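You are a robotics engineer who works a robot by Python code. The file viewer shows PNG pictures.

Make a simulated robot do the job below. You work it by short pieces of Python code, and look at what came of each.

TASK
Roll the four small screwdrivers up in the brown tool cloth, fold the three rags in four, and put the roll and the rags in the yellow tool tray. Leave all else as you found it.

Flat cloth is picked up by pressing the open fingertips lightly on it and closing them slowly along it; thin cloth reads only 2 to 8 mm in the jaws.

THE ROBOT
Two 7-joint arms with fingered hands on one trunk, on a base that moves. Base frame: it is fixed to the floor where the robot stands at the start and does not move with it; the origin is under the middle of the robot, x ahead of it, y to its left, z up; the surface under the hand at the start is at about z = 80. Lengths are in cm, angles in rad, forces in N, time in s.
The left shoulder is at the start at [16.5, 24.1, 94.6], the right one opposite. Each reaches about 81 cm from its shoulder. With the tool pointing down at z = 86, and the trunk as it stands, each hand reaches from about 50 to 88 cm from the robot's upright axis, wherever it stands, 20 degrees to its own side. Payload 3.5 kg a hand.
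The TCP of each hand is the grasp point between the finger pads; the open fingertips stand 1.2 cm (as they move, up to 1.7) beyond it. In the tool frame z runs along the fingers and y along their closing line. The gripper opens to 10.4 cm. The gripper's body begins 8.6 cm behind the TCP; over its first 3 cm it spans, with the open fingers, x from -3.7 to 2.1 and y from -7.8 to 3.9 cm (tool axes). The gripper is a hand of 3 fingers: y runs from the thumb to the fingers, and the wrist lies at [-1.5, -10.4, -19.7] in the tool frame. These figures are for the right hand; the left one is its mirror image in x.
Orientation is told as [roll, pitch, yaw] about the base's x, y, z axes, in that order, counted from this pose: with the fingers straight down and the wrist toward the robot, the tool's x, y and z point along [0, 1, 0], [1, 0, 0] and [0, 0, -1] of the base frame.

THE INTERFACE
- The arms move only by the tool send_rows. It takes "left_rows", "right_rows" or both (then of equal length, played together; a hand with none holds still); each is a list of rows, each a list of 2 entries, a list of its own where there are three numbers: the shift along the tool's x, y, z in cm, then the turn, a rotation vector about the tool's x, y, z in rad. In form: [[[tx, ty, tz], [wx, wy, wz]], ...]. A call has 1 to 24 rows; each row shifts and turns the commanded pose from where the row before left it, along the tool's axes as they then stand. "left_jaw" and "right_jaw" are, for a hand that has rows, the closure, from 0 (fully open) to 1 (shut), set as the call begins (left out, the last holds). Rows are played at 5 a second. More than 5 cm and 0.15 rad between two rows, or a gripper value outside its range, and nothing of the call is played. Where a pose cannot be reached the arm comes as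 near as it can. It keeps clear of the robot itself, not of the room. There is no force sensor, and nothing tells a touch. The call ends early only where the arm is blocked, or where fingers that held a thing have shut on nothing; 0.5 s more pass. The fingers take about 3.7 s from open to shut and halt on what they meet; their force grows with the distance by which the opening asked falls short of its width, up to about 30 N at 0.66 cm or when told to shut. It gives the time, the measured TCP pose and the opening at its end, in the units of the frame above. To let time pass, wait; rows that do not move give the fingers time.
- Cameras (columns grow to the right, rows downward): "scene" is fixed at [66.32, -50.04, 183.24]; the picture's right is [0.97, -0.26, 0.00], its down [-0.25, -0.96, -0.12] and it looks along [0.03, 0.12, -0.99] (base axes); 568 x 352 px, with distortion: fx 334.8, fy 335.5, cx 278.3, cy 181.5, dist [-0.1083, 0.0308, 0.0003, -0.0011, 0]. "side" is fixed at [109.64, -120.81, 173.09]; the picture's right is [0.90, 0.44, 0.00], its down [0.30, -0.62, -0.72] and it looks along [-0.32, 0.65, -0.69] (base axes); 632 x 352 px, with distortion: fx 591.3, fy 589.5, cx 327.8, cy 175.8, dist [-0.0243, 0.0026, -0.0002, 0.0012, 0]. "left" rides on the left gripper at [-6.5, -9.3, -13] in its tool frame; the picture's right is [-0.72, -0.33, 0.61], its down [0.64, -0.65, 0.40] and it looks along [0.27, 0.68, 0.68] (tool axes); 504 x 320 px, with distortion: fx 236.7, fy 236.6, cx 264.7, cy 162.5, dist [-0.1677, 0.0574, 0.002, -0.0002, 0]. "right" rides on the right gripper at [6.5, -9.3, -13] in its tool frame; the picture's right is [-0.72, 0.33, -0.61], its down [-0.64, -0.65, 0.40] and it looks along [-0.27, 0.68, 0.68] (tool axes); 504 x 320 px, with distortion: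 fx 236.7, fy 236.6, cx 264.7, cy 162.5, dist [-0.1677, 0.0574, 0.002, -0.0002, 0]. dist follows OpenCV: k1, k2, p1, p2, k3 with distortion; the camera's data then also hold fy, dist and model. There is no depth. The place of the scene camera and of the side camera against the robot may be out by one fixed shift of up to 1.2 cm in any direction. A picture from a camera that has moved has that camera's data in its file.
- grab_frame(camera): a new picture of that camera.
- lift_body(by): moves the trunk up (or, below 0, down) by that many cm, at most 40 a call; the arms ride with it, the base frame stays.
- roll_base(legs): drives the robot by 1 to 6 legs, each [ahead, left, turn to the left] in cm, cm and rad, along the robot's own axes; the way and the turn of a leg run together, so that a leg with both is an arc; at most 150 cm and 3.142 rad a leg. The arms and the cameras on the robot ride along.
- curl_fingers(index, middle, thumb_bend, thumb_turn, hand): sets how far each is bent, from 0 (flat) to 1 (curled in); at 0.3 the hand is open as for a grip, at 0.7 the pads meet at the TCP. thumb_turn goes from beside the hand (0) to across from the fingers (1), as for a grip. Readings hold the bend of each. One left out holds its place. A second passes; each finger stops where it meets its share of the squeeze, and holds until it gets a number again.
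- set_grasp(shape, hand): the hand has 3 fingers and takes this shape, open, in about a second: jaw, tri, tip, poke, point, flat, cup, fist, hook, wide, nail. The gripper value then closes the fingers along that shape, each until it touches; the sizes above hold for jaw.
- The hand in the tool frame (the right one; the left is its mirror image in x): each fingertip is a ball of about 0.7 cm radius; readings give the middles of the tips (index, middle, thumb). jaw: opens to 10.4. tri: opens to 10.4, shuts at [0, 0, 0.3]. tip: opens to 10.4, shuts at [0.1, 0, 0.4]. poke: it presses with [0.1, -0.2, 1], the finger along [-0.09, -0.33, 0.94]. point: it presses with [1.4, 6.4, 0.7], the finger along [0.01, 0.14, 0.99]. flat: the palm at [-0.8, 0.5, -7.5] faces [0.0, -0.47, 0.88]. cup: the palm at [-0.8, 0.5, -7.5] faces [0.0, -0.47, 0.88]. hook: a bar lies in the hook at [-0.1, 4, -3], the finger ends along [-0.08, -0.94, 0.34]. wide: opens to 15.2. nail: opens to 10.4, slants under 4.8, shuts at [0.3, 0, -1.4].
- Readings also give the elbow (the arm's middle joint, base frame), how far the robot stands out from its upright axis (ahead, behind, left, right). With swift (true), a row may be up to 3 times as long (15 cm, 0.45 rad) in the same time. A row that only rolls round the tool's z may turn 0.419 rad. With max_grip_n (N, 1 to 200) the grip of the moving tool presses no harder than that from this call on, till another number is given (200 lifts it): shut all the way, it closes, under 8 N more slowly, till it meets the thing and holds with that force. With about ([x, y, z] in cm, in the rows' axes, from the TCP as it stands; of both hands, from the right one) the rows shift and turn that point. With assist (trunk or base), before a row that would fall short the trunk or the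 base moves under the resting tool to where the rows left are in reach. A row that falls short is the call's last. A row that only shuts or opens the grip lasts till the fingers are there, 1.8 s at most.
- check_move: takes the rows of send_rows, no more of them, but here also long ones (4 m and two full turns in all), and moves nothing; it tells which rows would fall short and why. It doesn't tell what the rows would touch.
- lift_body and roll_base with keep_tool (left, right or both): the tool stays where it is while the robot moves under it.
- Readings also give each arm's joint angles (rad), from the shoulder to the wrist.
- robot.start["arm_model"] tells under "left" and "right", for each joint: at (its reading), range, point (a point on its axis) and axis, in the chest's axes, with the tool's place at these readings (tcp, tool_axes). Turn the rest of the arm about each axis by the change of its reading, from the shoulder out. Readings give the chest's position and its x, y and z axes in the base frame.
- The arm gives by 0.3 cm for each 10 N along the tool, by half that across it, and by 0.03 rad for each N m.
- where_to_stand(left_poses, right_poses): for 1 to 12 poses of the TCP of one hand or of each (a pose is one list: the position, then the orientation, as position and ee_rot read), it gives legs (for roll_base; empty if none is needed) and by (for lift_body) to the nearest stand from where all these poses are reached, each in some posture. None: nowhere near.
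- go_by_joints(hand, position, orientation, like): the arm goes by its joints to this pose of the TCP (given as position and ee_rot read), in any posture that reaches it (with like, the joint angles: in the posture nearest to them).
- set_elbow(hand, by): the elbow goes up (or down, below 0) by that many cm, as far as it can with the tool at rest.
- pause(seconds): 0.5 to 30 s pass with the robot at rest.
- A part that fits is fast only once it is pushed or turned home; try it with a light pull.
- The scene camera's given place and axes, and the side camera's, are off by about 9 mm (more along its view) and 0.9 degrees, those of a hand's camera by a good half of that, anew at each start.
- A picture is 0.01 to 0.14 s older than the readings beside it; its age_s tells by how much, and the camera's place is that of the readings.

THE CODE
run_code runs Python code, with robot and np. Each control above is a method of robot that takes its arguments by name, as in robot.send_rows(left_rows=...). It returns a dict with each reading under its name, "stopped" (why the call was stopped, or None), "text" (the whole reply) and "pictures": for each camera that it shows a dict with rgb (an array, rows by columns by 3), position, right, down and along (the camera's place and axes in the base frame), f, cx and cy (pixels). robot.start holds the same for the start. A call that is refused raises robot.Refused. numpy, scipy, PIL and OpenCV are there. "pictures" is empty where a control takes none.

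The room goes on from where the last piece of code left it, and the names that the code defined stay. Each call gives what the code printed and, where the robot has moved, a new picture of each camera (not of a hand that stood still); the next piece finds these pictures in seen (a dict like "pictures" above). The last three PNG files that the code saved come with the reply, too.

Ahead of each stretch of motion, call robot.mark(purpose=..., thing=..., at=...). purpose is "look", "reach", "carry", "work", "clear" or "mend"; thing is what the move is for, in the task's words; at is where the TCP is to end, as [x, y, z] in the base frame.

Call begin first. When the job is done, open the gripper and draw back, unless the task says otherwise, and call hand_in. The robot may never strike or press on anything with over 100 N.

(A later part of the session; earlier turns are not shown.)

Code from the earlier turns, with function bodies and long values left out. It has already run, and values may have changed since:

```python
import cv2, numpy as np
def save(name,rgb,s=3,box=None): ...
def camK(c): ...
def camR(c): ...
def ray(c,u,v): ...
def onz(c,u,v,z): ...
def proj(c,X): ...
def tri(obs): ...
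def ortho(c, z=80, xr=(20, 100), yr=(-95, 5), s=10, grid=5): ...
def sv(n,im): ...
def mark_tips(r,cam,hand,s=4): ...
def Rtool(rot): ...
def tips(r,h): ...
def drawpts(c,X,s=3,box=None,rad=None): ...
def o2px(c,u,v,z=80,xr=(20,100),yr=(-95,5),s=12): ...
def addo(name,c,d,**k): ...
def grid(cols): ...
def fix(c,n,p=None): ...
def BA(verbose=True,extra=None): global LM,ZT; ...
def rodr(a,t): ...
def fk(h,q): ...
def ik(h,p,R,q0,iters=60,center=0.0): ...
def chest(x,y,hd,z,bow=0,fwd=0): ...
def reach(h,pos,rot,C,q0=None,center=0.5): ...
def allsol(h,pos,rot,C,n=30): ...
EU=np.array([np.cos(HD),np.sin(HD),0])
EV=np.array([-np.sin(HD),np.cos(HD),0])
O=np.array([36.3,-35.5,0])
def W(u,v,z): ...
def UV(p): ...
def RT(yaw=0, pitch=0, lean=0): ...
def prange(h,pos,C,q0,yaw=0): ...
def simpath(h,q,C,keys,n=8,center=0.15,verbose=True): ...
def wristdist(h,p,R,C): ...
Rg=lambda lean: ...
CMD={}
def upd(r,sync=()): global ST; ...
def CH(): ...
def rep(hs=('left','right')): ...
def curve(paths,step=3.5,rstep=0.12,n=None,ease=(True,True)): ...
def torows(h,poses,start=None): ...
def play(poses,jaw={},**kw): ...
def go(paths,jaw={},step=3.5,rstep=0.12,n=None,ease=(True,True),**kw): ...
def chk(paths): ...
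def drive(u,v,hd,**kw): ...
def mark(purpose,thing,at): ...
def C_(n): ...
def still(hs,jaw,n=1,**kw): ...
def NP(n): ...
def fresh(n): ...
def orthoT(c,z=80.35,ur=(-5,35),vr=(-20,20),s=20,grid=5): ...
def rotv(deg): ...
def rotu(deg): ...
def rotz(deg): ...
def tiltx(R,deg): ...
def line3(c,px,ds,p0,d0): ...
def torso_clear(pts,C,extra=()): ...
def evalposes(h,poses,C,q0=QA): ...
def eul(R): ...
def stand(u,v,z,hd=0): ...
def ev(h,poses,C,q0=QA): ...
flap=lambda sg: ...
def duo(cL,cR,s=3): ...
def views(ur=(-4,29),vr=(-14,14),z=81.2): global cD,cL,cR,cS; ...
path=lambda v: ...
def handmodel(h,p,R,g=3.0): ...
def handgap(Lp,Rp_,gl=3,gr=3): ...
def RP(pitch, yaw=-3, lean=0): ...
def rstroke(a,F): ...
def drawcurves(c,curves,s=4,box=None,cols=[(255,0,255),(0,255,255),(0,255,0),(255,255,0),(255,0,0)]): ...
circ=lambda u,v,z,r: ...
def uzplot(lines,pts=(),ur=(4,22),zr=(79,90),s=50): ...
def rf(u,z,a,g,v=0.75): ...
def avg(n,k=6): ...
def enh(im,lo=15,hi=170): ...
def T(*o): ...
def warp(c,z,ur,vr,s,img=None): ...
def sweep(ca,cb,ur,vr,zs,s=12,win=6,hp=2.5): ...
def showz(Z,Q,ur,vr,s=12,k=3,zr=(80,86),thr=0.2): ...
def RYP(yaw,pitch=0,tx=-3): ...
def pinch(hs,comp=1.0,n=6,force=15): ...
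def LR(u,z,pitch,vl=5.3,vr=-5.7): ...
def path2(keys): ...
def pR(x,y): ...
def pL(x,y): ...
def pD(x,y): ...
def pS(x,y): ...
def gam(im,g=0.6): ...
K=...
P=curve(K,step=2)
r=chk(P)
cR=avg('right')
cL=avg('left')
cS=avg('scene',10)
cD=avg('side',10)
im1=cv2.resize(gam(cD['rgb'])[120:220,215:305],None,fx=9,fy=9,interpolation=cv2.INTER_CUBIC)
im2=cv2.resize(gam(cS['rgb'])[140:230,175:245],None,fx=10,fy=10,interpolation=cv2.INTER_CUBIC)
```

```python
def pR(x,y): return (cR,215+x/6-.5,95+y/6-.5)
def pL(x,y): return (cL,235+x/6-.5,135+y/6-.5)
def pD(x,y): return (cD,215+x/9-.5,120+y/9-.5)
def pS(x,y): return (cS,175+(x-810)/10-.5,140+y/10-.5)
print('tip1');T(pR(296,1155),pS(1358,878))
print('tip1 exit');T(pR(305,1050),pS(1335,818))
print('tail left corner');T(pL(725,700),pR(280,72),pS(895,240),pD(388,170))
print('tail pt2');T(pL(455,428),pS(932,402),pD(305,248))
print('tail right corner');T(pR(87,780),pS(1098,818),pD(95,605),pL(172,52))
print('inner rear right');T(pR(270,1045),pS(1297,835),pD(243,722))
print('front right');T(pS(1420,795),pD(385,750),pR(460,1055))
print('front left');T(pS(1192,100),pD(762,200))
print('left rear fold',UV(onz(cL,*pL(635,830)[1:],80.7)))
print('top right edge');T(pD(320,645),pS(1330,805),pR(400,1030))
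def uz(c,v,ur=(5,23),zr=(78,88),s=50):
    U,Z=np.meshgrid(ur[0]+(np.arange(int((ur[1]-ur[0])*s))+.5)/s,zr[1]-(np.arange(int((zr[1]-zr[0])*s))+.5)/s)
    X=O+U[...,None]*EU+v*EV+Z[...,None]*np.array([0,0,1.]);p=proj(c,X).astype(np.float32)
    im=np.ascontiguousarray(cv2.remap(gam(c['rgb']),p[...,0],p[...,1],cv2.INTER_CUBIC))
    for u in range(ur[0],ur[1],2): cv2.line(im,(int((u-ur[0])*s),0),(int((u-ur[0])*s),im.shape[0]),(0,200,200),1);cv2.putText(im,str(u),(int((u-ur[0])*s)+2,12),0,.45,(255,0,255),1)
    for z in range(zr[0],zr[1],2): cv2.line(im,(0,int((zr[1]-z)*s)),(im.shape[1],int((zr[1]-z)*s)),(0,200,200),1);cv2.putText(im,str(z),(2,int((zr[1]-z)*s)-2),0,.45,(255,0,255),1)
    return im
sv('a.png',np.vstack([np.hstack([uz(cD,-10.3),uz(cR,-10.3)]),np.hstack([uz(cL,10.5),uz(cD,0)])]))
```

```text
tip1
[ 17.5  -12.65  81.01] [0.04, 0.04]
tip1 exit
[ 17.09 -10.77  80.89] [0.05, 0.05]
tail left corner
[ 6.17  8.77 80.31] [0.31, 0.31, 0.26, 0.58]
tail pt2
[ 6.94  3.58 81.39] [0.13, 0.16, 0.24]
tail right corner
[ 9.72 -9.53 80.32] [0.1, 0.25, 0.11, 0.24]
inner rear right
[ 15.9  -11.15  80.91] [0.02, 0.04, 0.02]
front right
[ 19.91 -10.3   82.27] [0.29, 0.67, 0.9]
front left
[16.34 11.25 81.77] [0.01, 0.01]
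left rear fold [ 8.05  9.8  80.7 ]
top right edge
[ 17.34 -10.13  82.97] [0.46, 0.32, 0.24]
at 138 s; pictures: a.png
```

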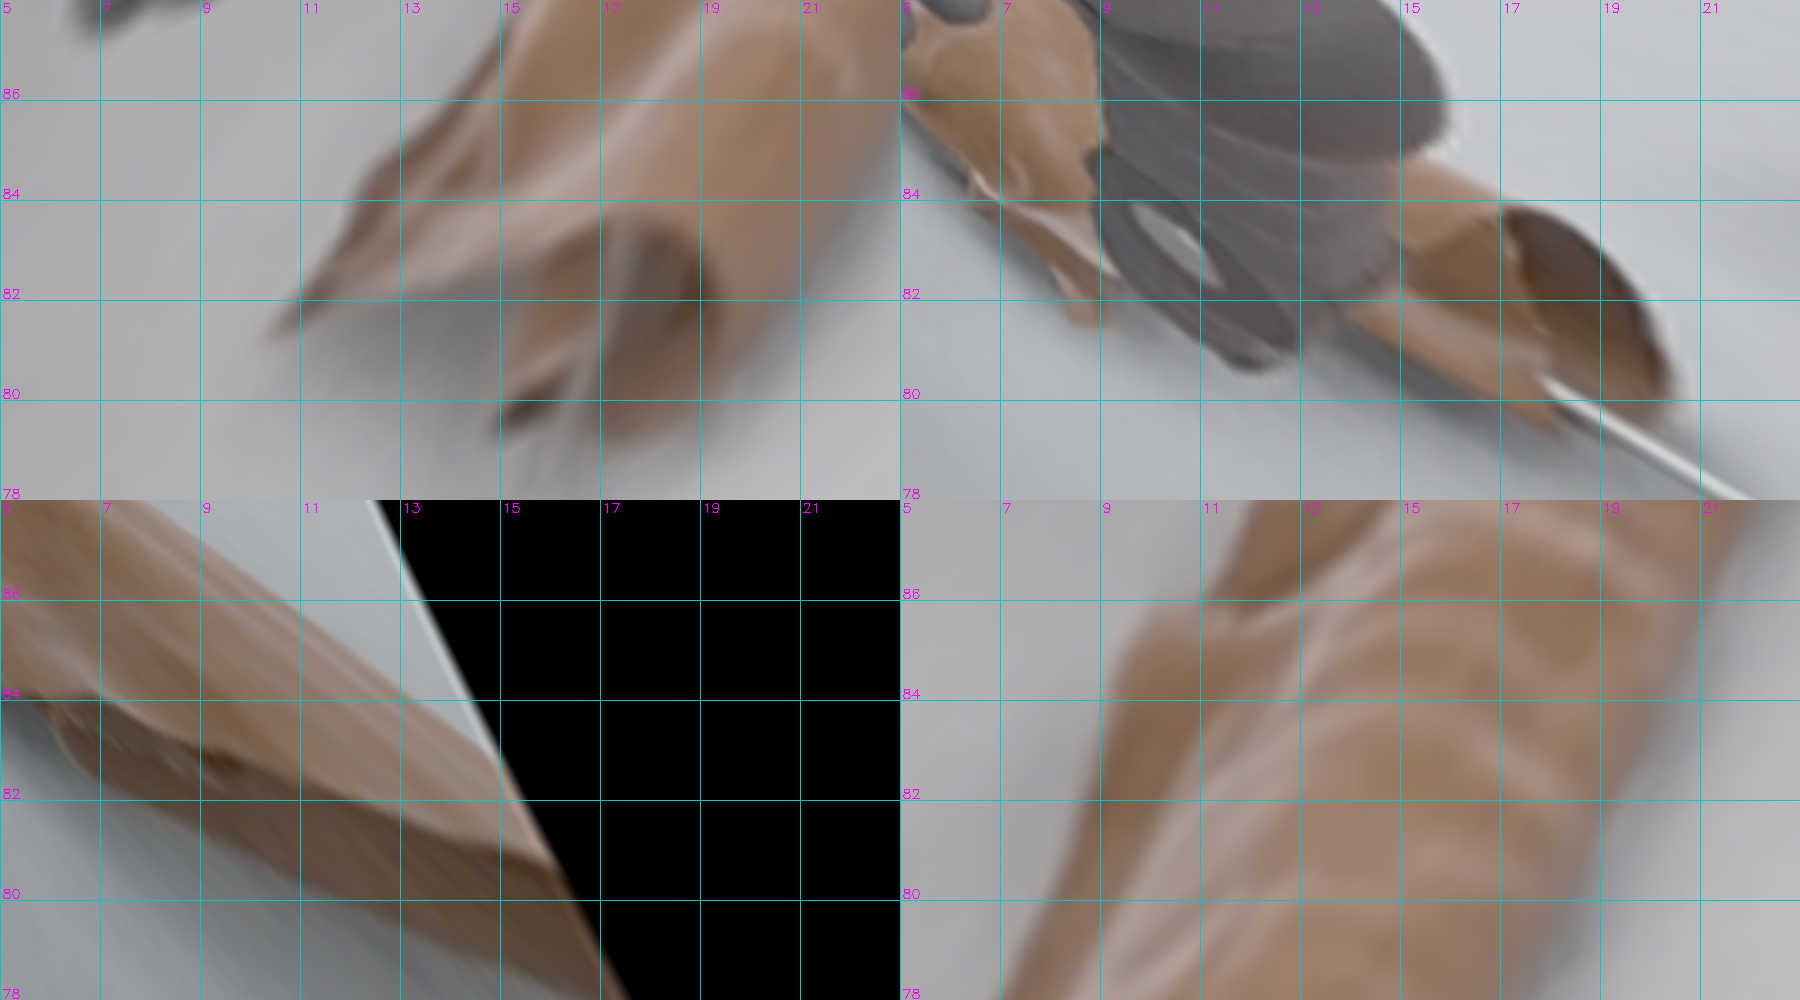

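```python
Rpush=RT(8,-5,-10)
K={'left':[(W(10,13,90),RYP(-82,-12,-1.3)),(W(17,22,90),RYP(-70,-5,-1.3))],
   'right':[(W(11,-14.5,88),RT(50,-14,-4)),(W(17.9,-15.2,84),Rpush)]}
P=curve(K,step=3,rstep=0.135);print(len(P['left']))
print([handgap(a,b)[0] for a,b in zip(P['left'],P['right'])])
r=chk(P)
if 'every row' in r['text']:
    mark('reach','screwdriver tip that sticks out of the roll',W(17.9,-15.2,84))
    play(P,{'right':1.0},max_grip_n=8)
    rep();views((0,30),(-20,20),81.5)
```

```text
13
[7.4, 9.1, 11.4, 13.6, 15.7, 17.7, 19.7, 21.7, 23.8, 24.3, 24.2, 24.0, 24.0]
every row is in reach
left fingertips at the last pose, as now bent (base frame): [[55.3, -17.4, 89.7], [56.9, -16.9, 89.8], [54.7, -12.8, 89.6]]
right fingertips at the last pose, as now bent (base frame): [[54.9, -51.6, 83.6], [55.0, -53.2, 84.0], [50.5, -52.4, 83.6]]
t 141.2 stopped: None base [5.05, -21.8, -0.213] chest [9.43, -22.83, 120.96]
  left uvz [17.06 22.09 89.99] err [ 0.07  0.08 -0.01] rot err 0.004 w 3.07 elbow [40.8, 18.2, 121.9] q [ 1.83  0.92 -2.14  1.93  1.48 -0.41 -0.13]
     tips [[17.23, 19.89, 89.61], [18.92, 20.36, 89.85], [16.33, 24.21, 89.63]] tool [[-0.63, 2.1, 0.44], [1.14, 2.25, 0.35], [0.02, -2.26, 0.25]] bend [0.59, 0.59, 0.58, 1.0]
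  right uvz [ 17.91 -15.15  84.03] err [0.01 0.05 0.03] rot err 0.007 w 0.0 elbow [23.0, -70.3, 111.6] q [ 1.3   0.8  -1.67  1.87  0.44 -1.06  1.12]
     tips [[18.28, -14.62, 83.43], [18.66, -16.17, 83.96], [17.4, -15.28, 83.66]] tool [[0.58, 0.41, 0.53], [-1.08, 0.6, 0.3], [0.0, -0.54, 0.34]] bend [0.7, 0.71, 0.7, 1.0]
at 141 s; pictures: scene, right, left, side, a.png, b.png
```

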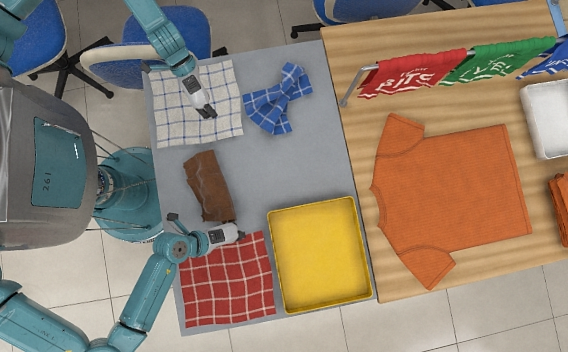

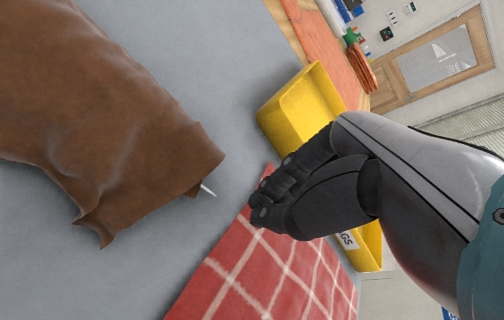

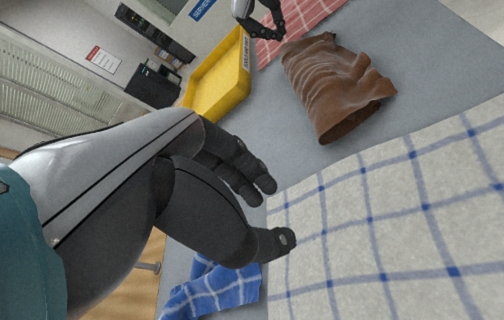

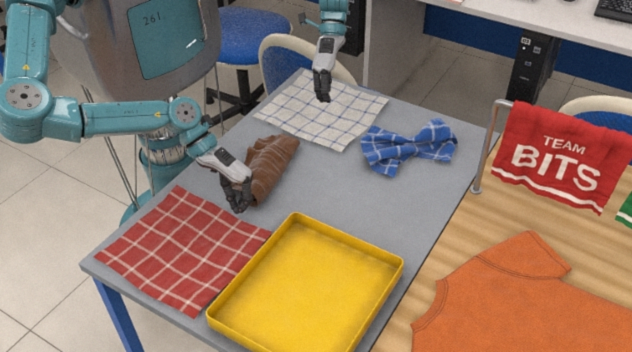

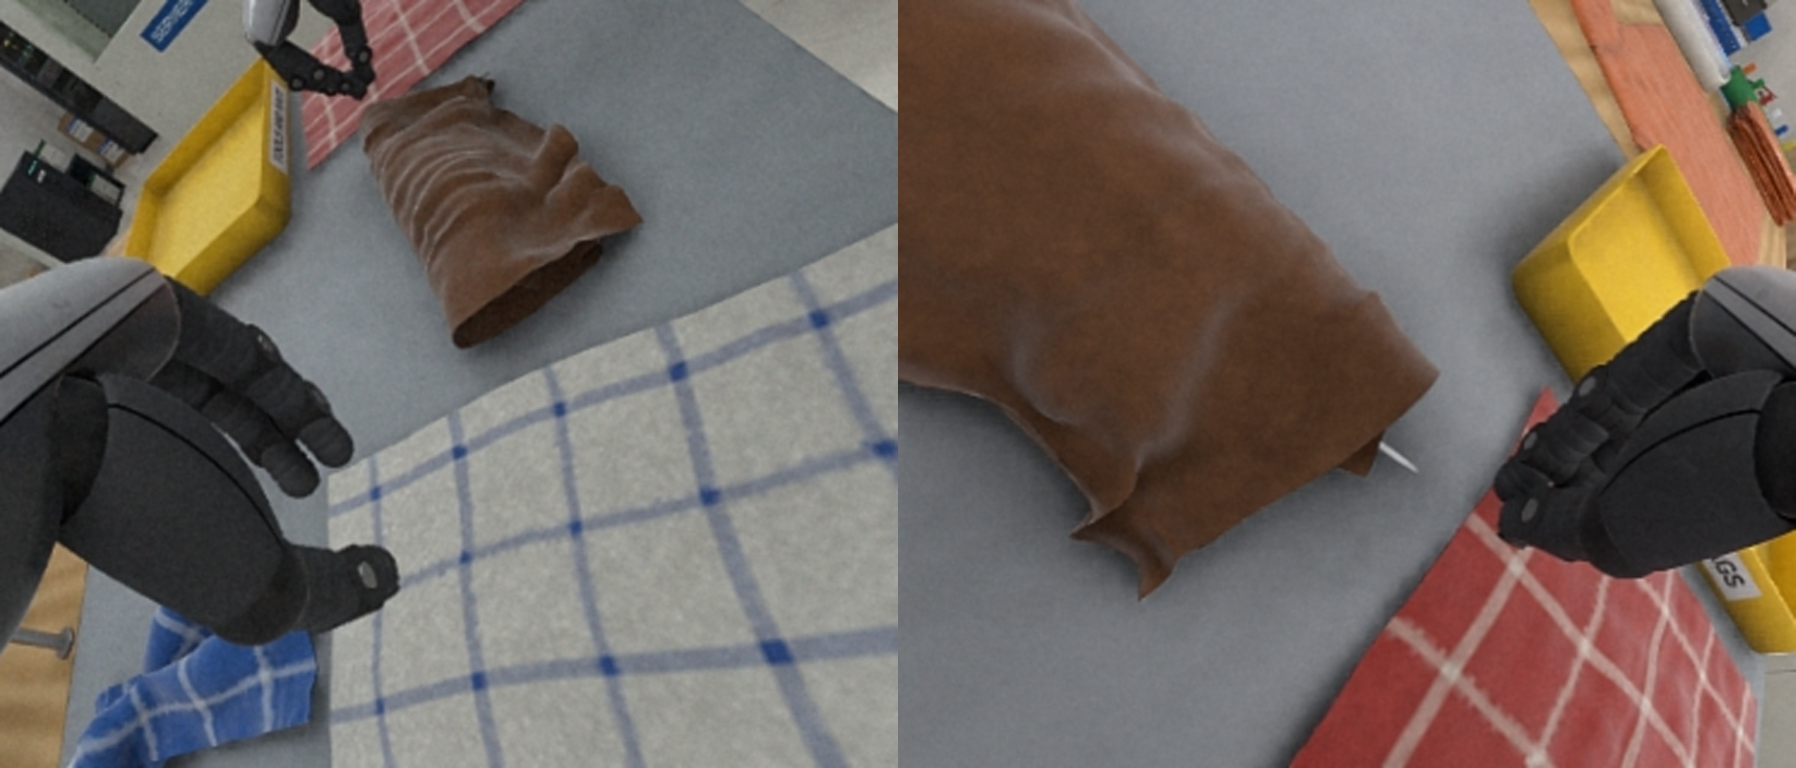

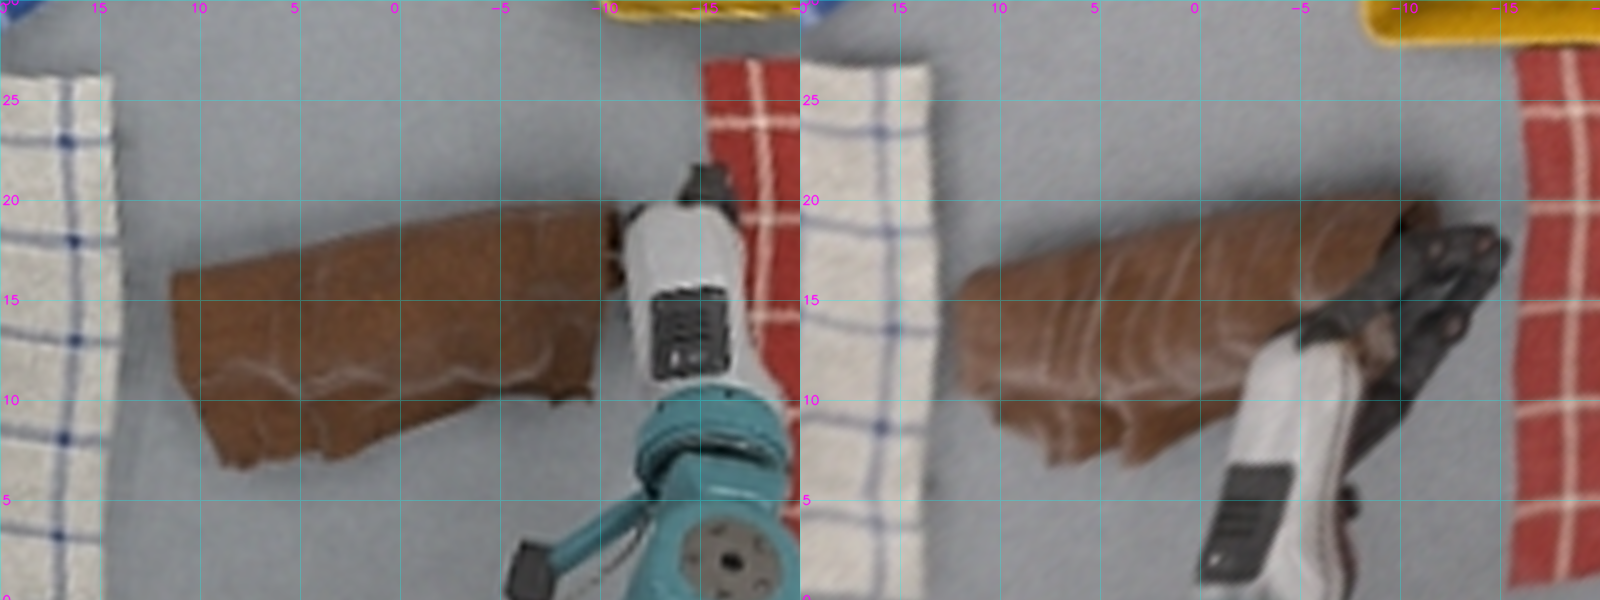

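```python
print(UV(onz(cR,216.2,195.8,81.0)))
tip=np.array([17.5,-12.65]);ax=np.array([-np.sin(np.radians(13)),np.cos(np.radians(13))]);lat=np.array([ax[1],-ax[0]])
Rpush=RT(-3,-5,-10)
def at(s,z): q=tip+lat*0.08+ax*s;return (W(q[0],q[1],z),Rpush)
P=curve({'right':[at(-1.5,82.0),at(-1.0,81.58),at(0.4,81.58),at(2.1,81.7)]},step=0.9)
print(len(P['right']));r=chk(P)
if 'every row' in r['text']:
    mark('work','screwdriver tip that sticks out of the roll',P['right'][-1][0])
    play(P);rep(('right',));views((0,30),(-20,20),81.5)
```

```text
[ 17.75 -12.64  81.  ]
9
every row is in reach
right fingertips at the last pose, as now bent (base frame): [[52.9, -47.1, 81.2], [52.8, -48.7, 81.7], [51.9, -47.5, 81.4]]
t 143.3 stopped: None base [5.05, -21.8, -0.213] chest [9.42, -22.82, 121.01]
  right uvz [ 17.1  -10.55  81.75] err [-0.01  0.03  0.05] rot err 0.005 w 0.0 elbow [25.6, -66.5, 108.2] q [ 1.2   0.62 -1.65  1.83  0.3  -1.29  1.38]
     tips [[17.24, -10.08, 81.28], [17.65, -11.7, 81.69], [16.68, -10.78, 81.54]] tool [[0.55, 0.08, 0.39], [-1.08, 0.6, 0.3], [-0.21, -0.42, 0.21]] bend [0.7, 0.7, 0.7, 1.0]
at 143 s; pictures: scene, right, side, a.png, b.png
```

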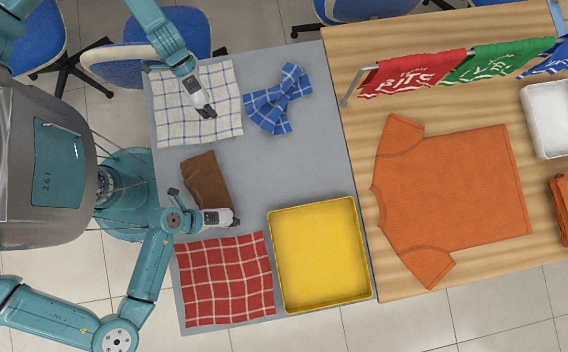

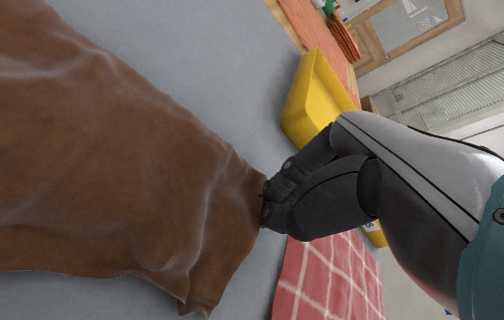

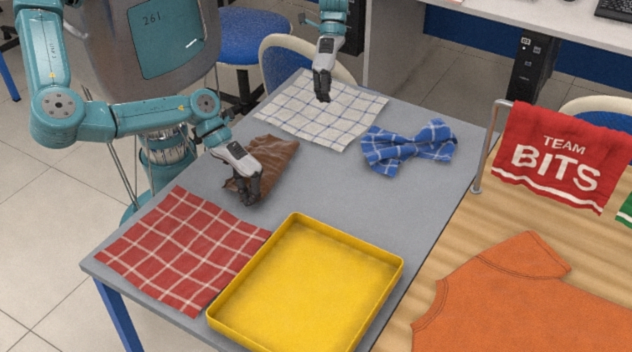

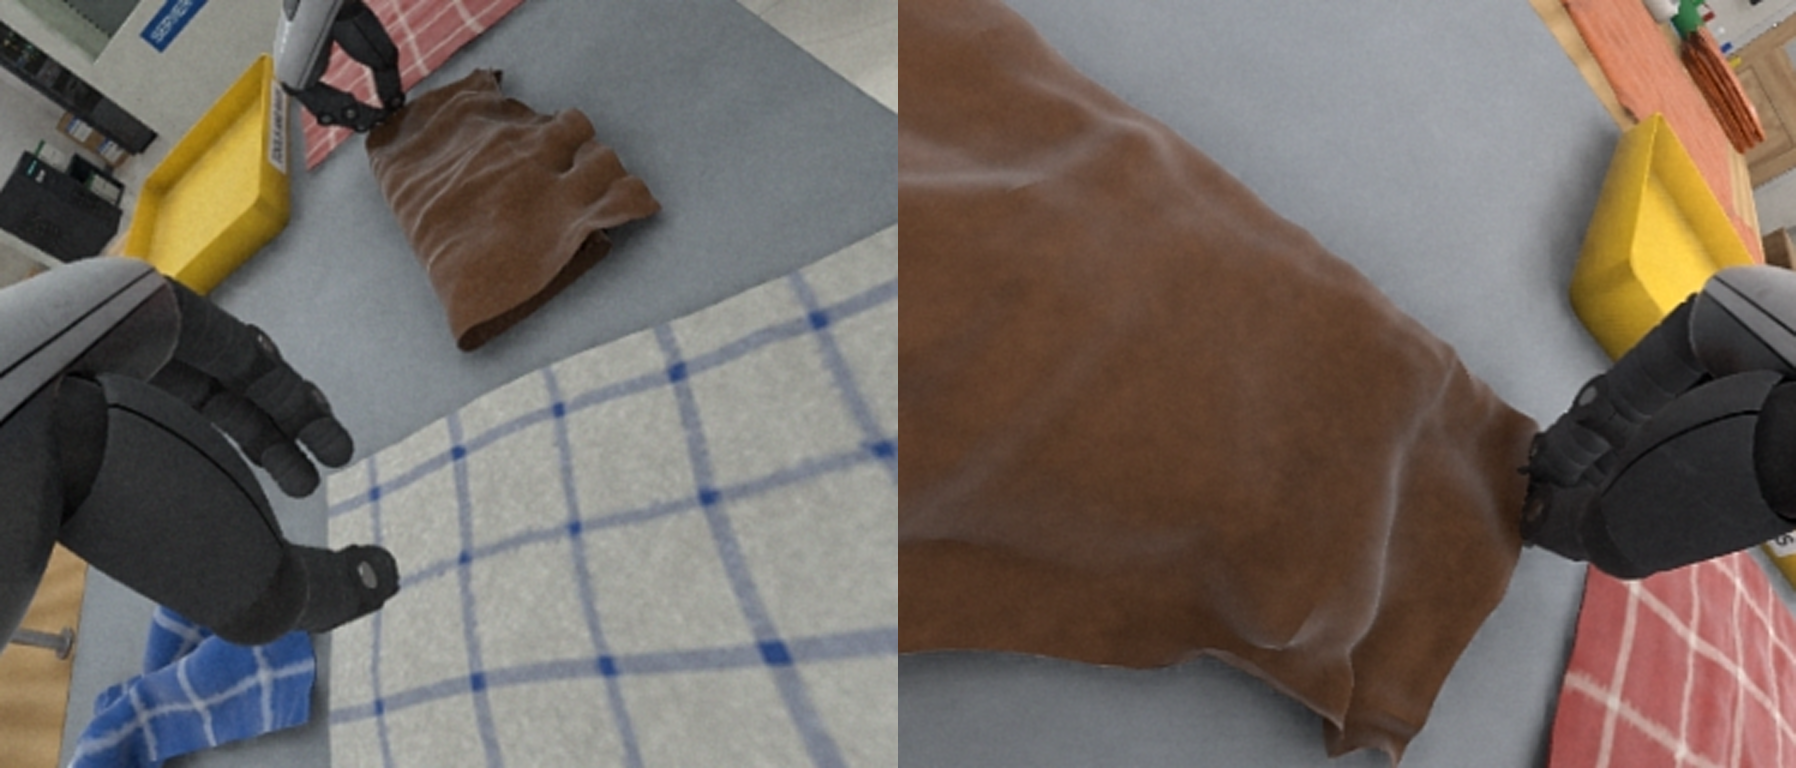

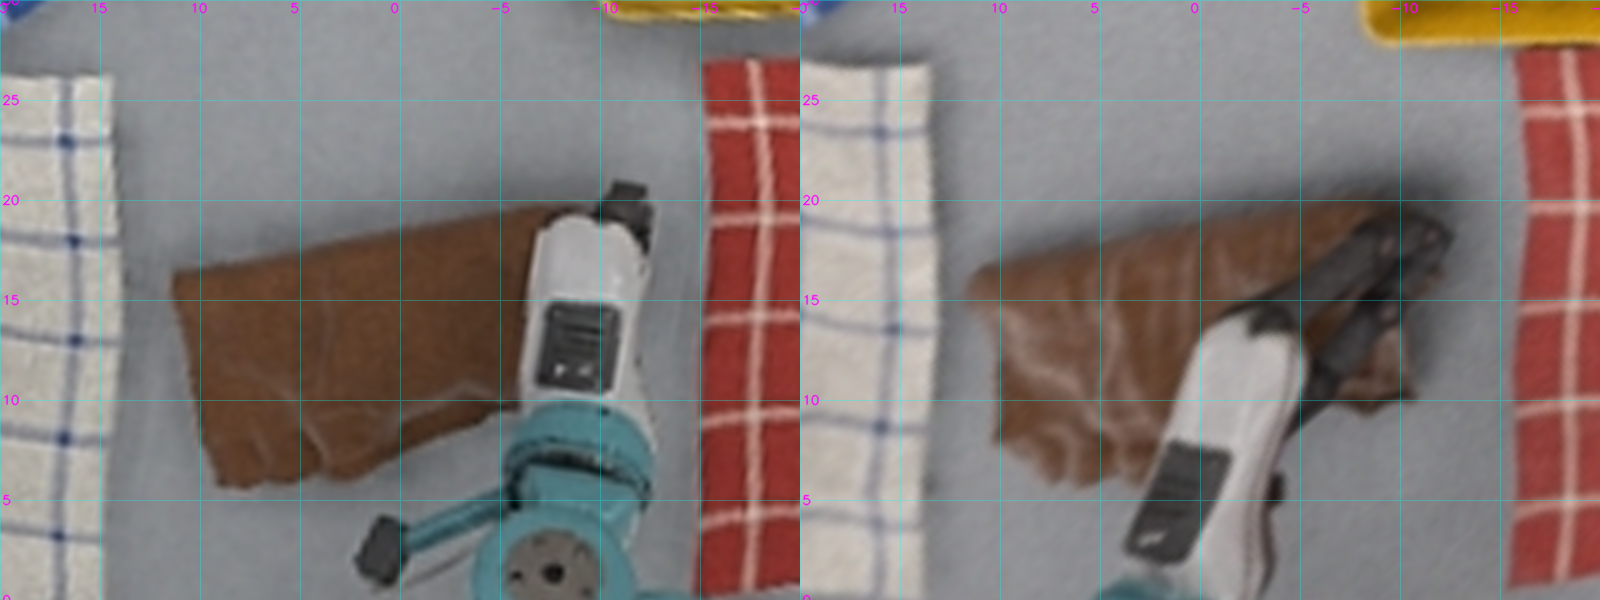

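```python
P=curve({'right':[at(1.0,81.85),(W(17.4,-12.2,83.6),RT(0,-3,-8))]},step=1.2)
mark('clear','roll',P['right'][-1][0])
play(P);rep(('right',));views((0,30),(-20,20),81.5)
save('c.png',gam(avg('right')['rgb']),3,(0,0,380,320))
```

```text
t 144.9 stopped: None base [5.05, -21.8, -0.213] chest [9.42, -22.82, 121.01]
  right uvz [ 17.38 -12.09  83.65] err [-0.01  0.11  0.05] rot err 0.007 w 0.0 elbow [24.7, -68.3, 109.9] q [ 1.25  0.7  -1.62  1.86  0.42 -1.21  1.26]
     tips [[17.53, -11.44, 83.15], [17.99, -13.2, 83.53], [16.99, -12.47, 83.47]] tool [[0.72, 0.13, 0.41], [-1.08, 0.6, 0.3], [-0.35, -0.4, 0.21]] bend [0.7, 0.7, 0.7, 1.0]
at 145 s; pictures: scene, right, side, a.png, b.png, c.png
```

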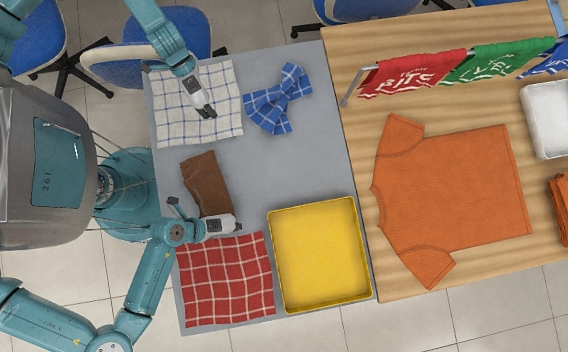

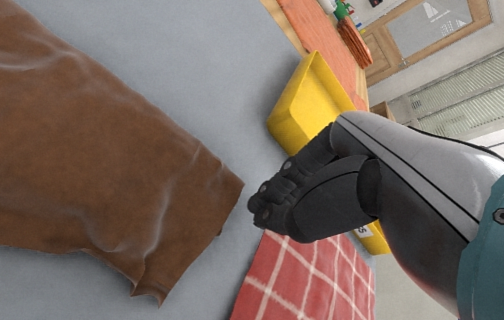

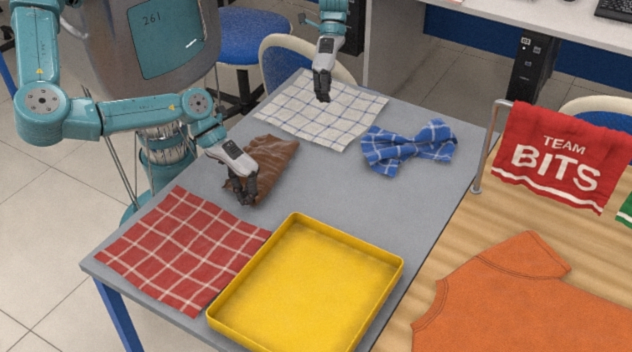

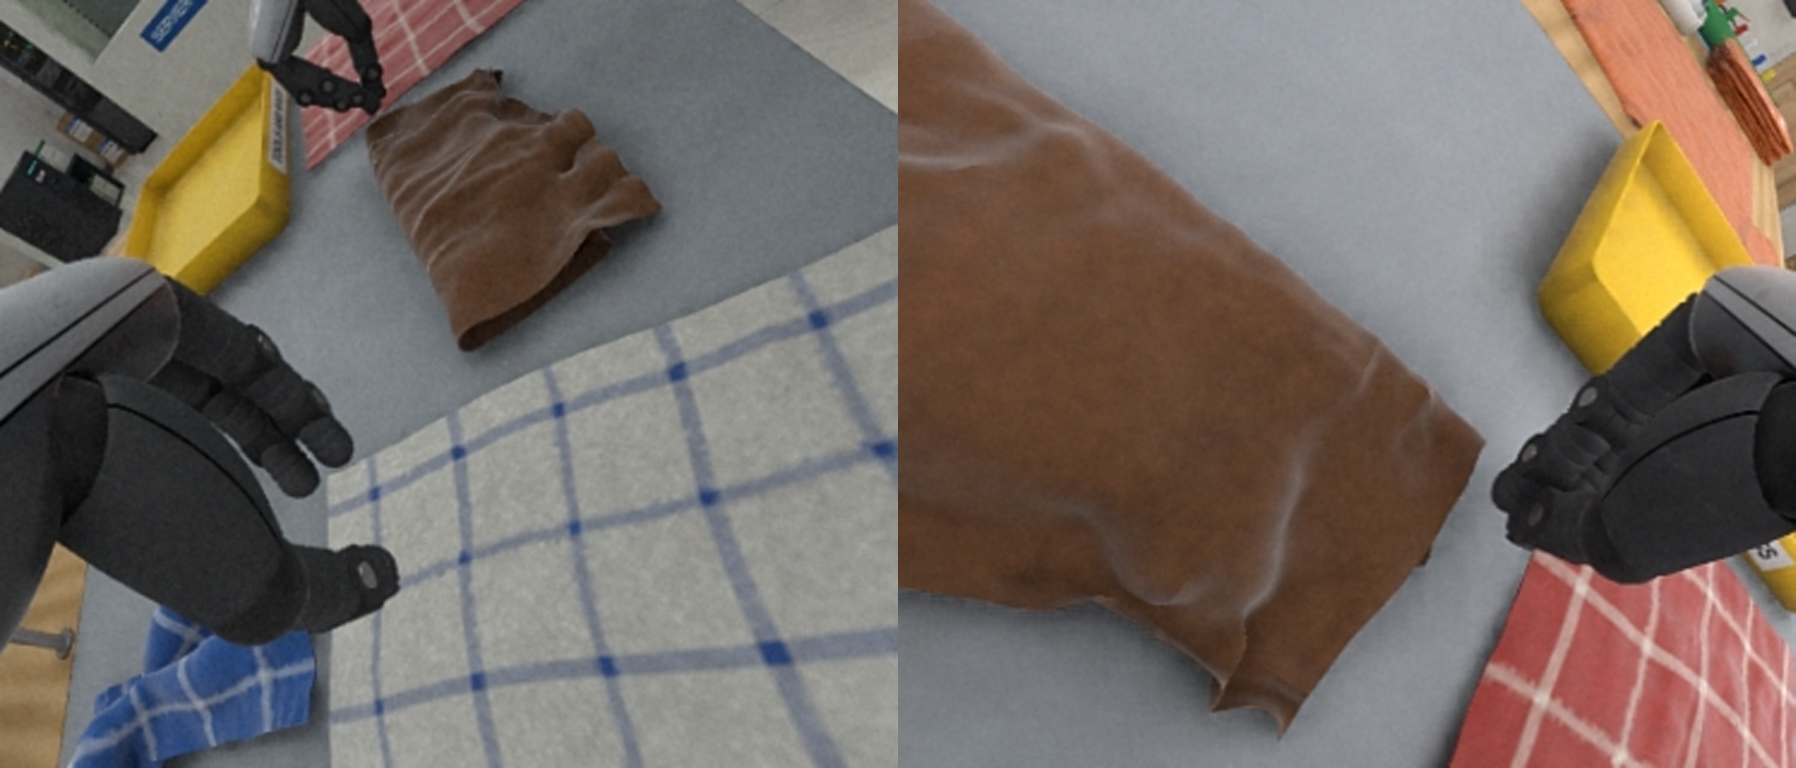

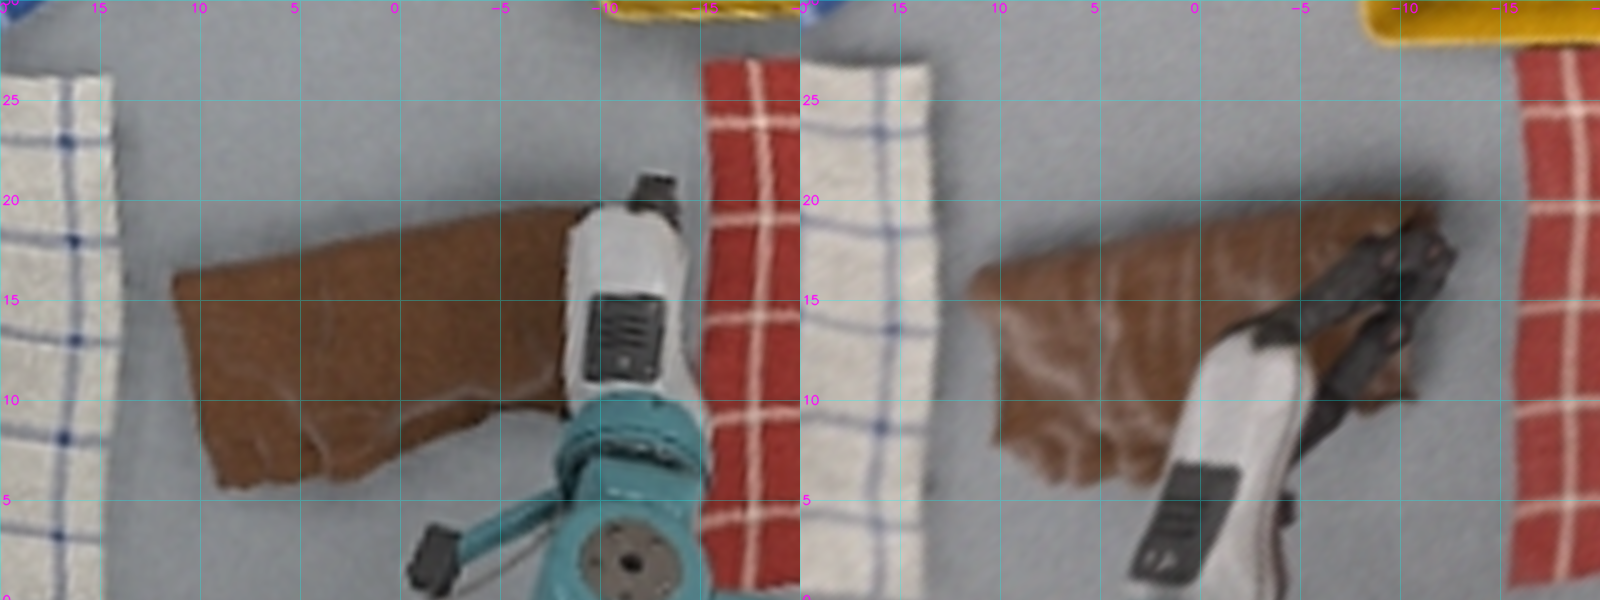

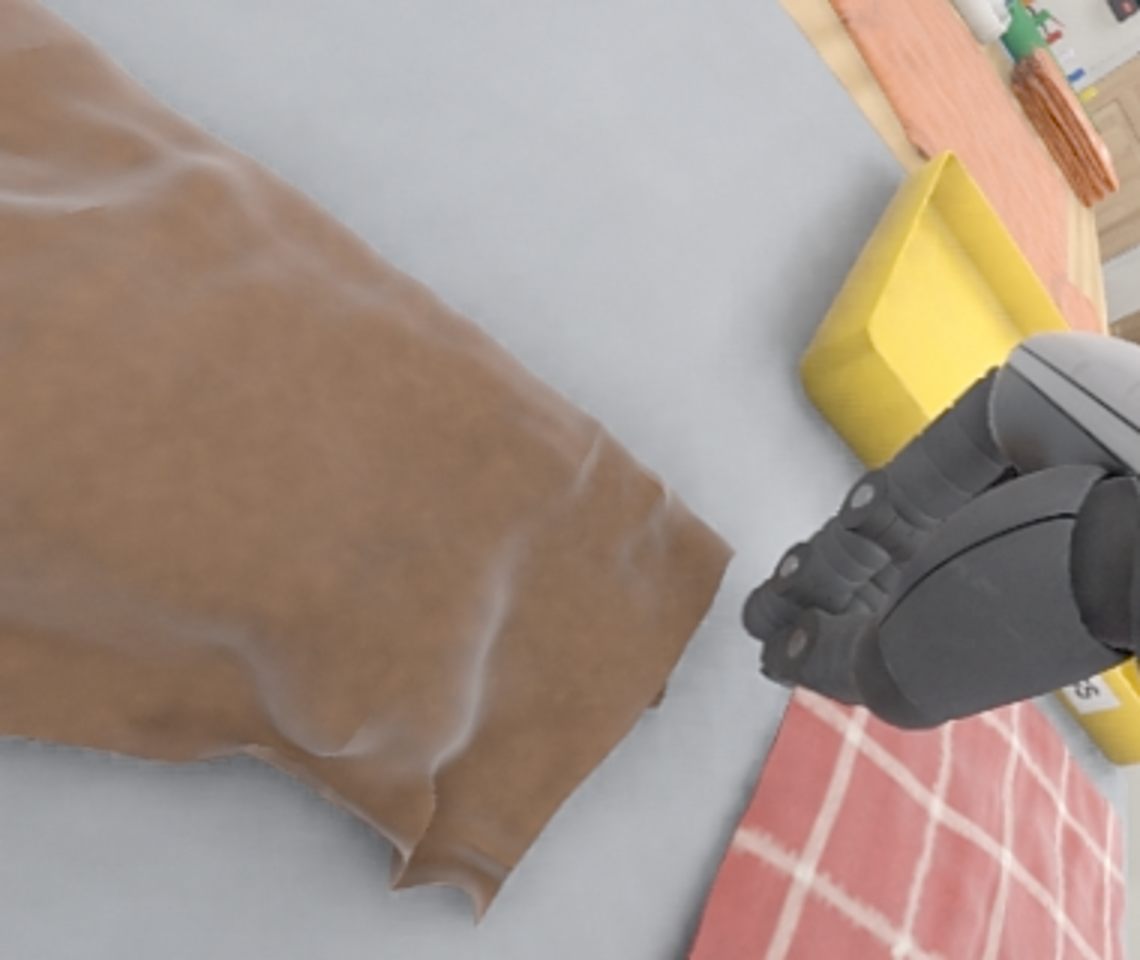

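```python
cR_a=avg('right',12);cL_a=avg('left',12)
P=curve({'right':[(W(16.8,-10.3,86.3),RT(4,-2,-5)),(W(15.6,-4,87),RT(11,0,-1)),(W(14.8,-0.2,86),RT(15,0,0))]},step=1.7)
print(len(P['right']),handgap(CMD['left'],P['right'][-1],3,10));r=chk(P)
if 'every row' in r['text']:
    mark('reach','roll',W(14.8,-0.2,81.4))
    play({'right':P['right'][:2]},ease=None) if False else None
    play(P,{'right':0.0});rep(('right',));views((0,30),(-20,20),81.5)
    cR_b=avg('right',12)
```

```text
11 (14.2, 3, 5)
every row is in reach
right fingertips at the last pose, as now bent (base frame): [[50.9, -36.3, 85.6], [51.7, -38.0, 85.7], [50.6, -37.4, 85.8]]
t 147.5 stopped: None base [5.05, -21.8, -0.213] chest [9.44, -22.84, 120.9]
  right uvz [14.73 -0.15 86.06] err [-0.06  0.06  0.06] rot err 0.003 w 9.71 elbow [28.3, -64.8, 110.0] q [ 1.3   0.54 -1.61  1.91  0.57 -1.16  1.18]
     tips [[20.27, 1.96, 85.79], [20.72, 0.31, 85.6], [9.1, -1.63, 85.99]] tool [[0.59, 5.89, 0.27], [-1.12, 5.9, 0.46], [0.04, -5.83, 0.07]] bend [0.3, 0.3, 0.35, 0.97]
at 150 s; pictures: scene, right, side, a.png, b.png
```

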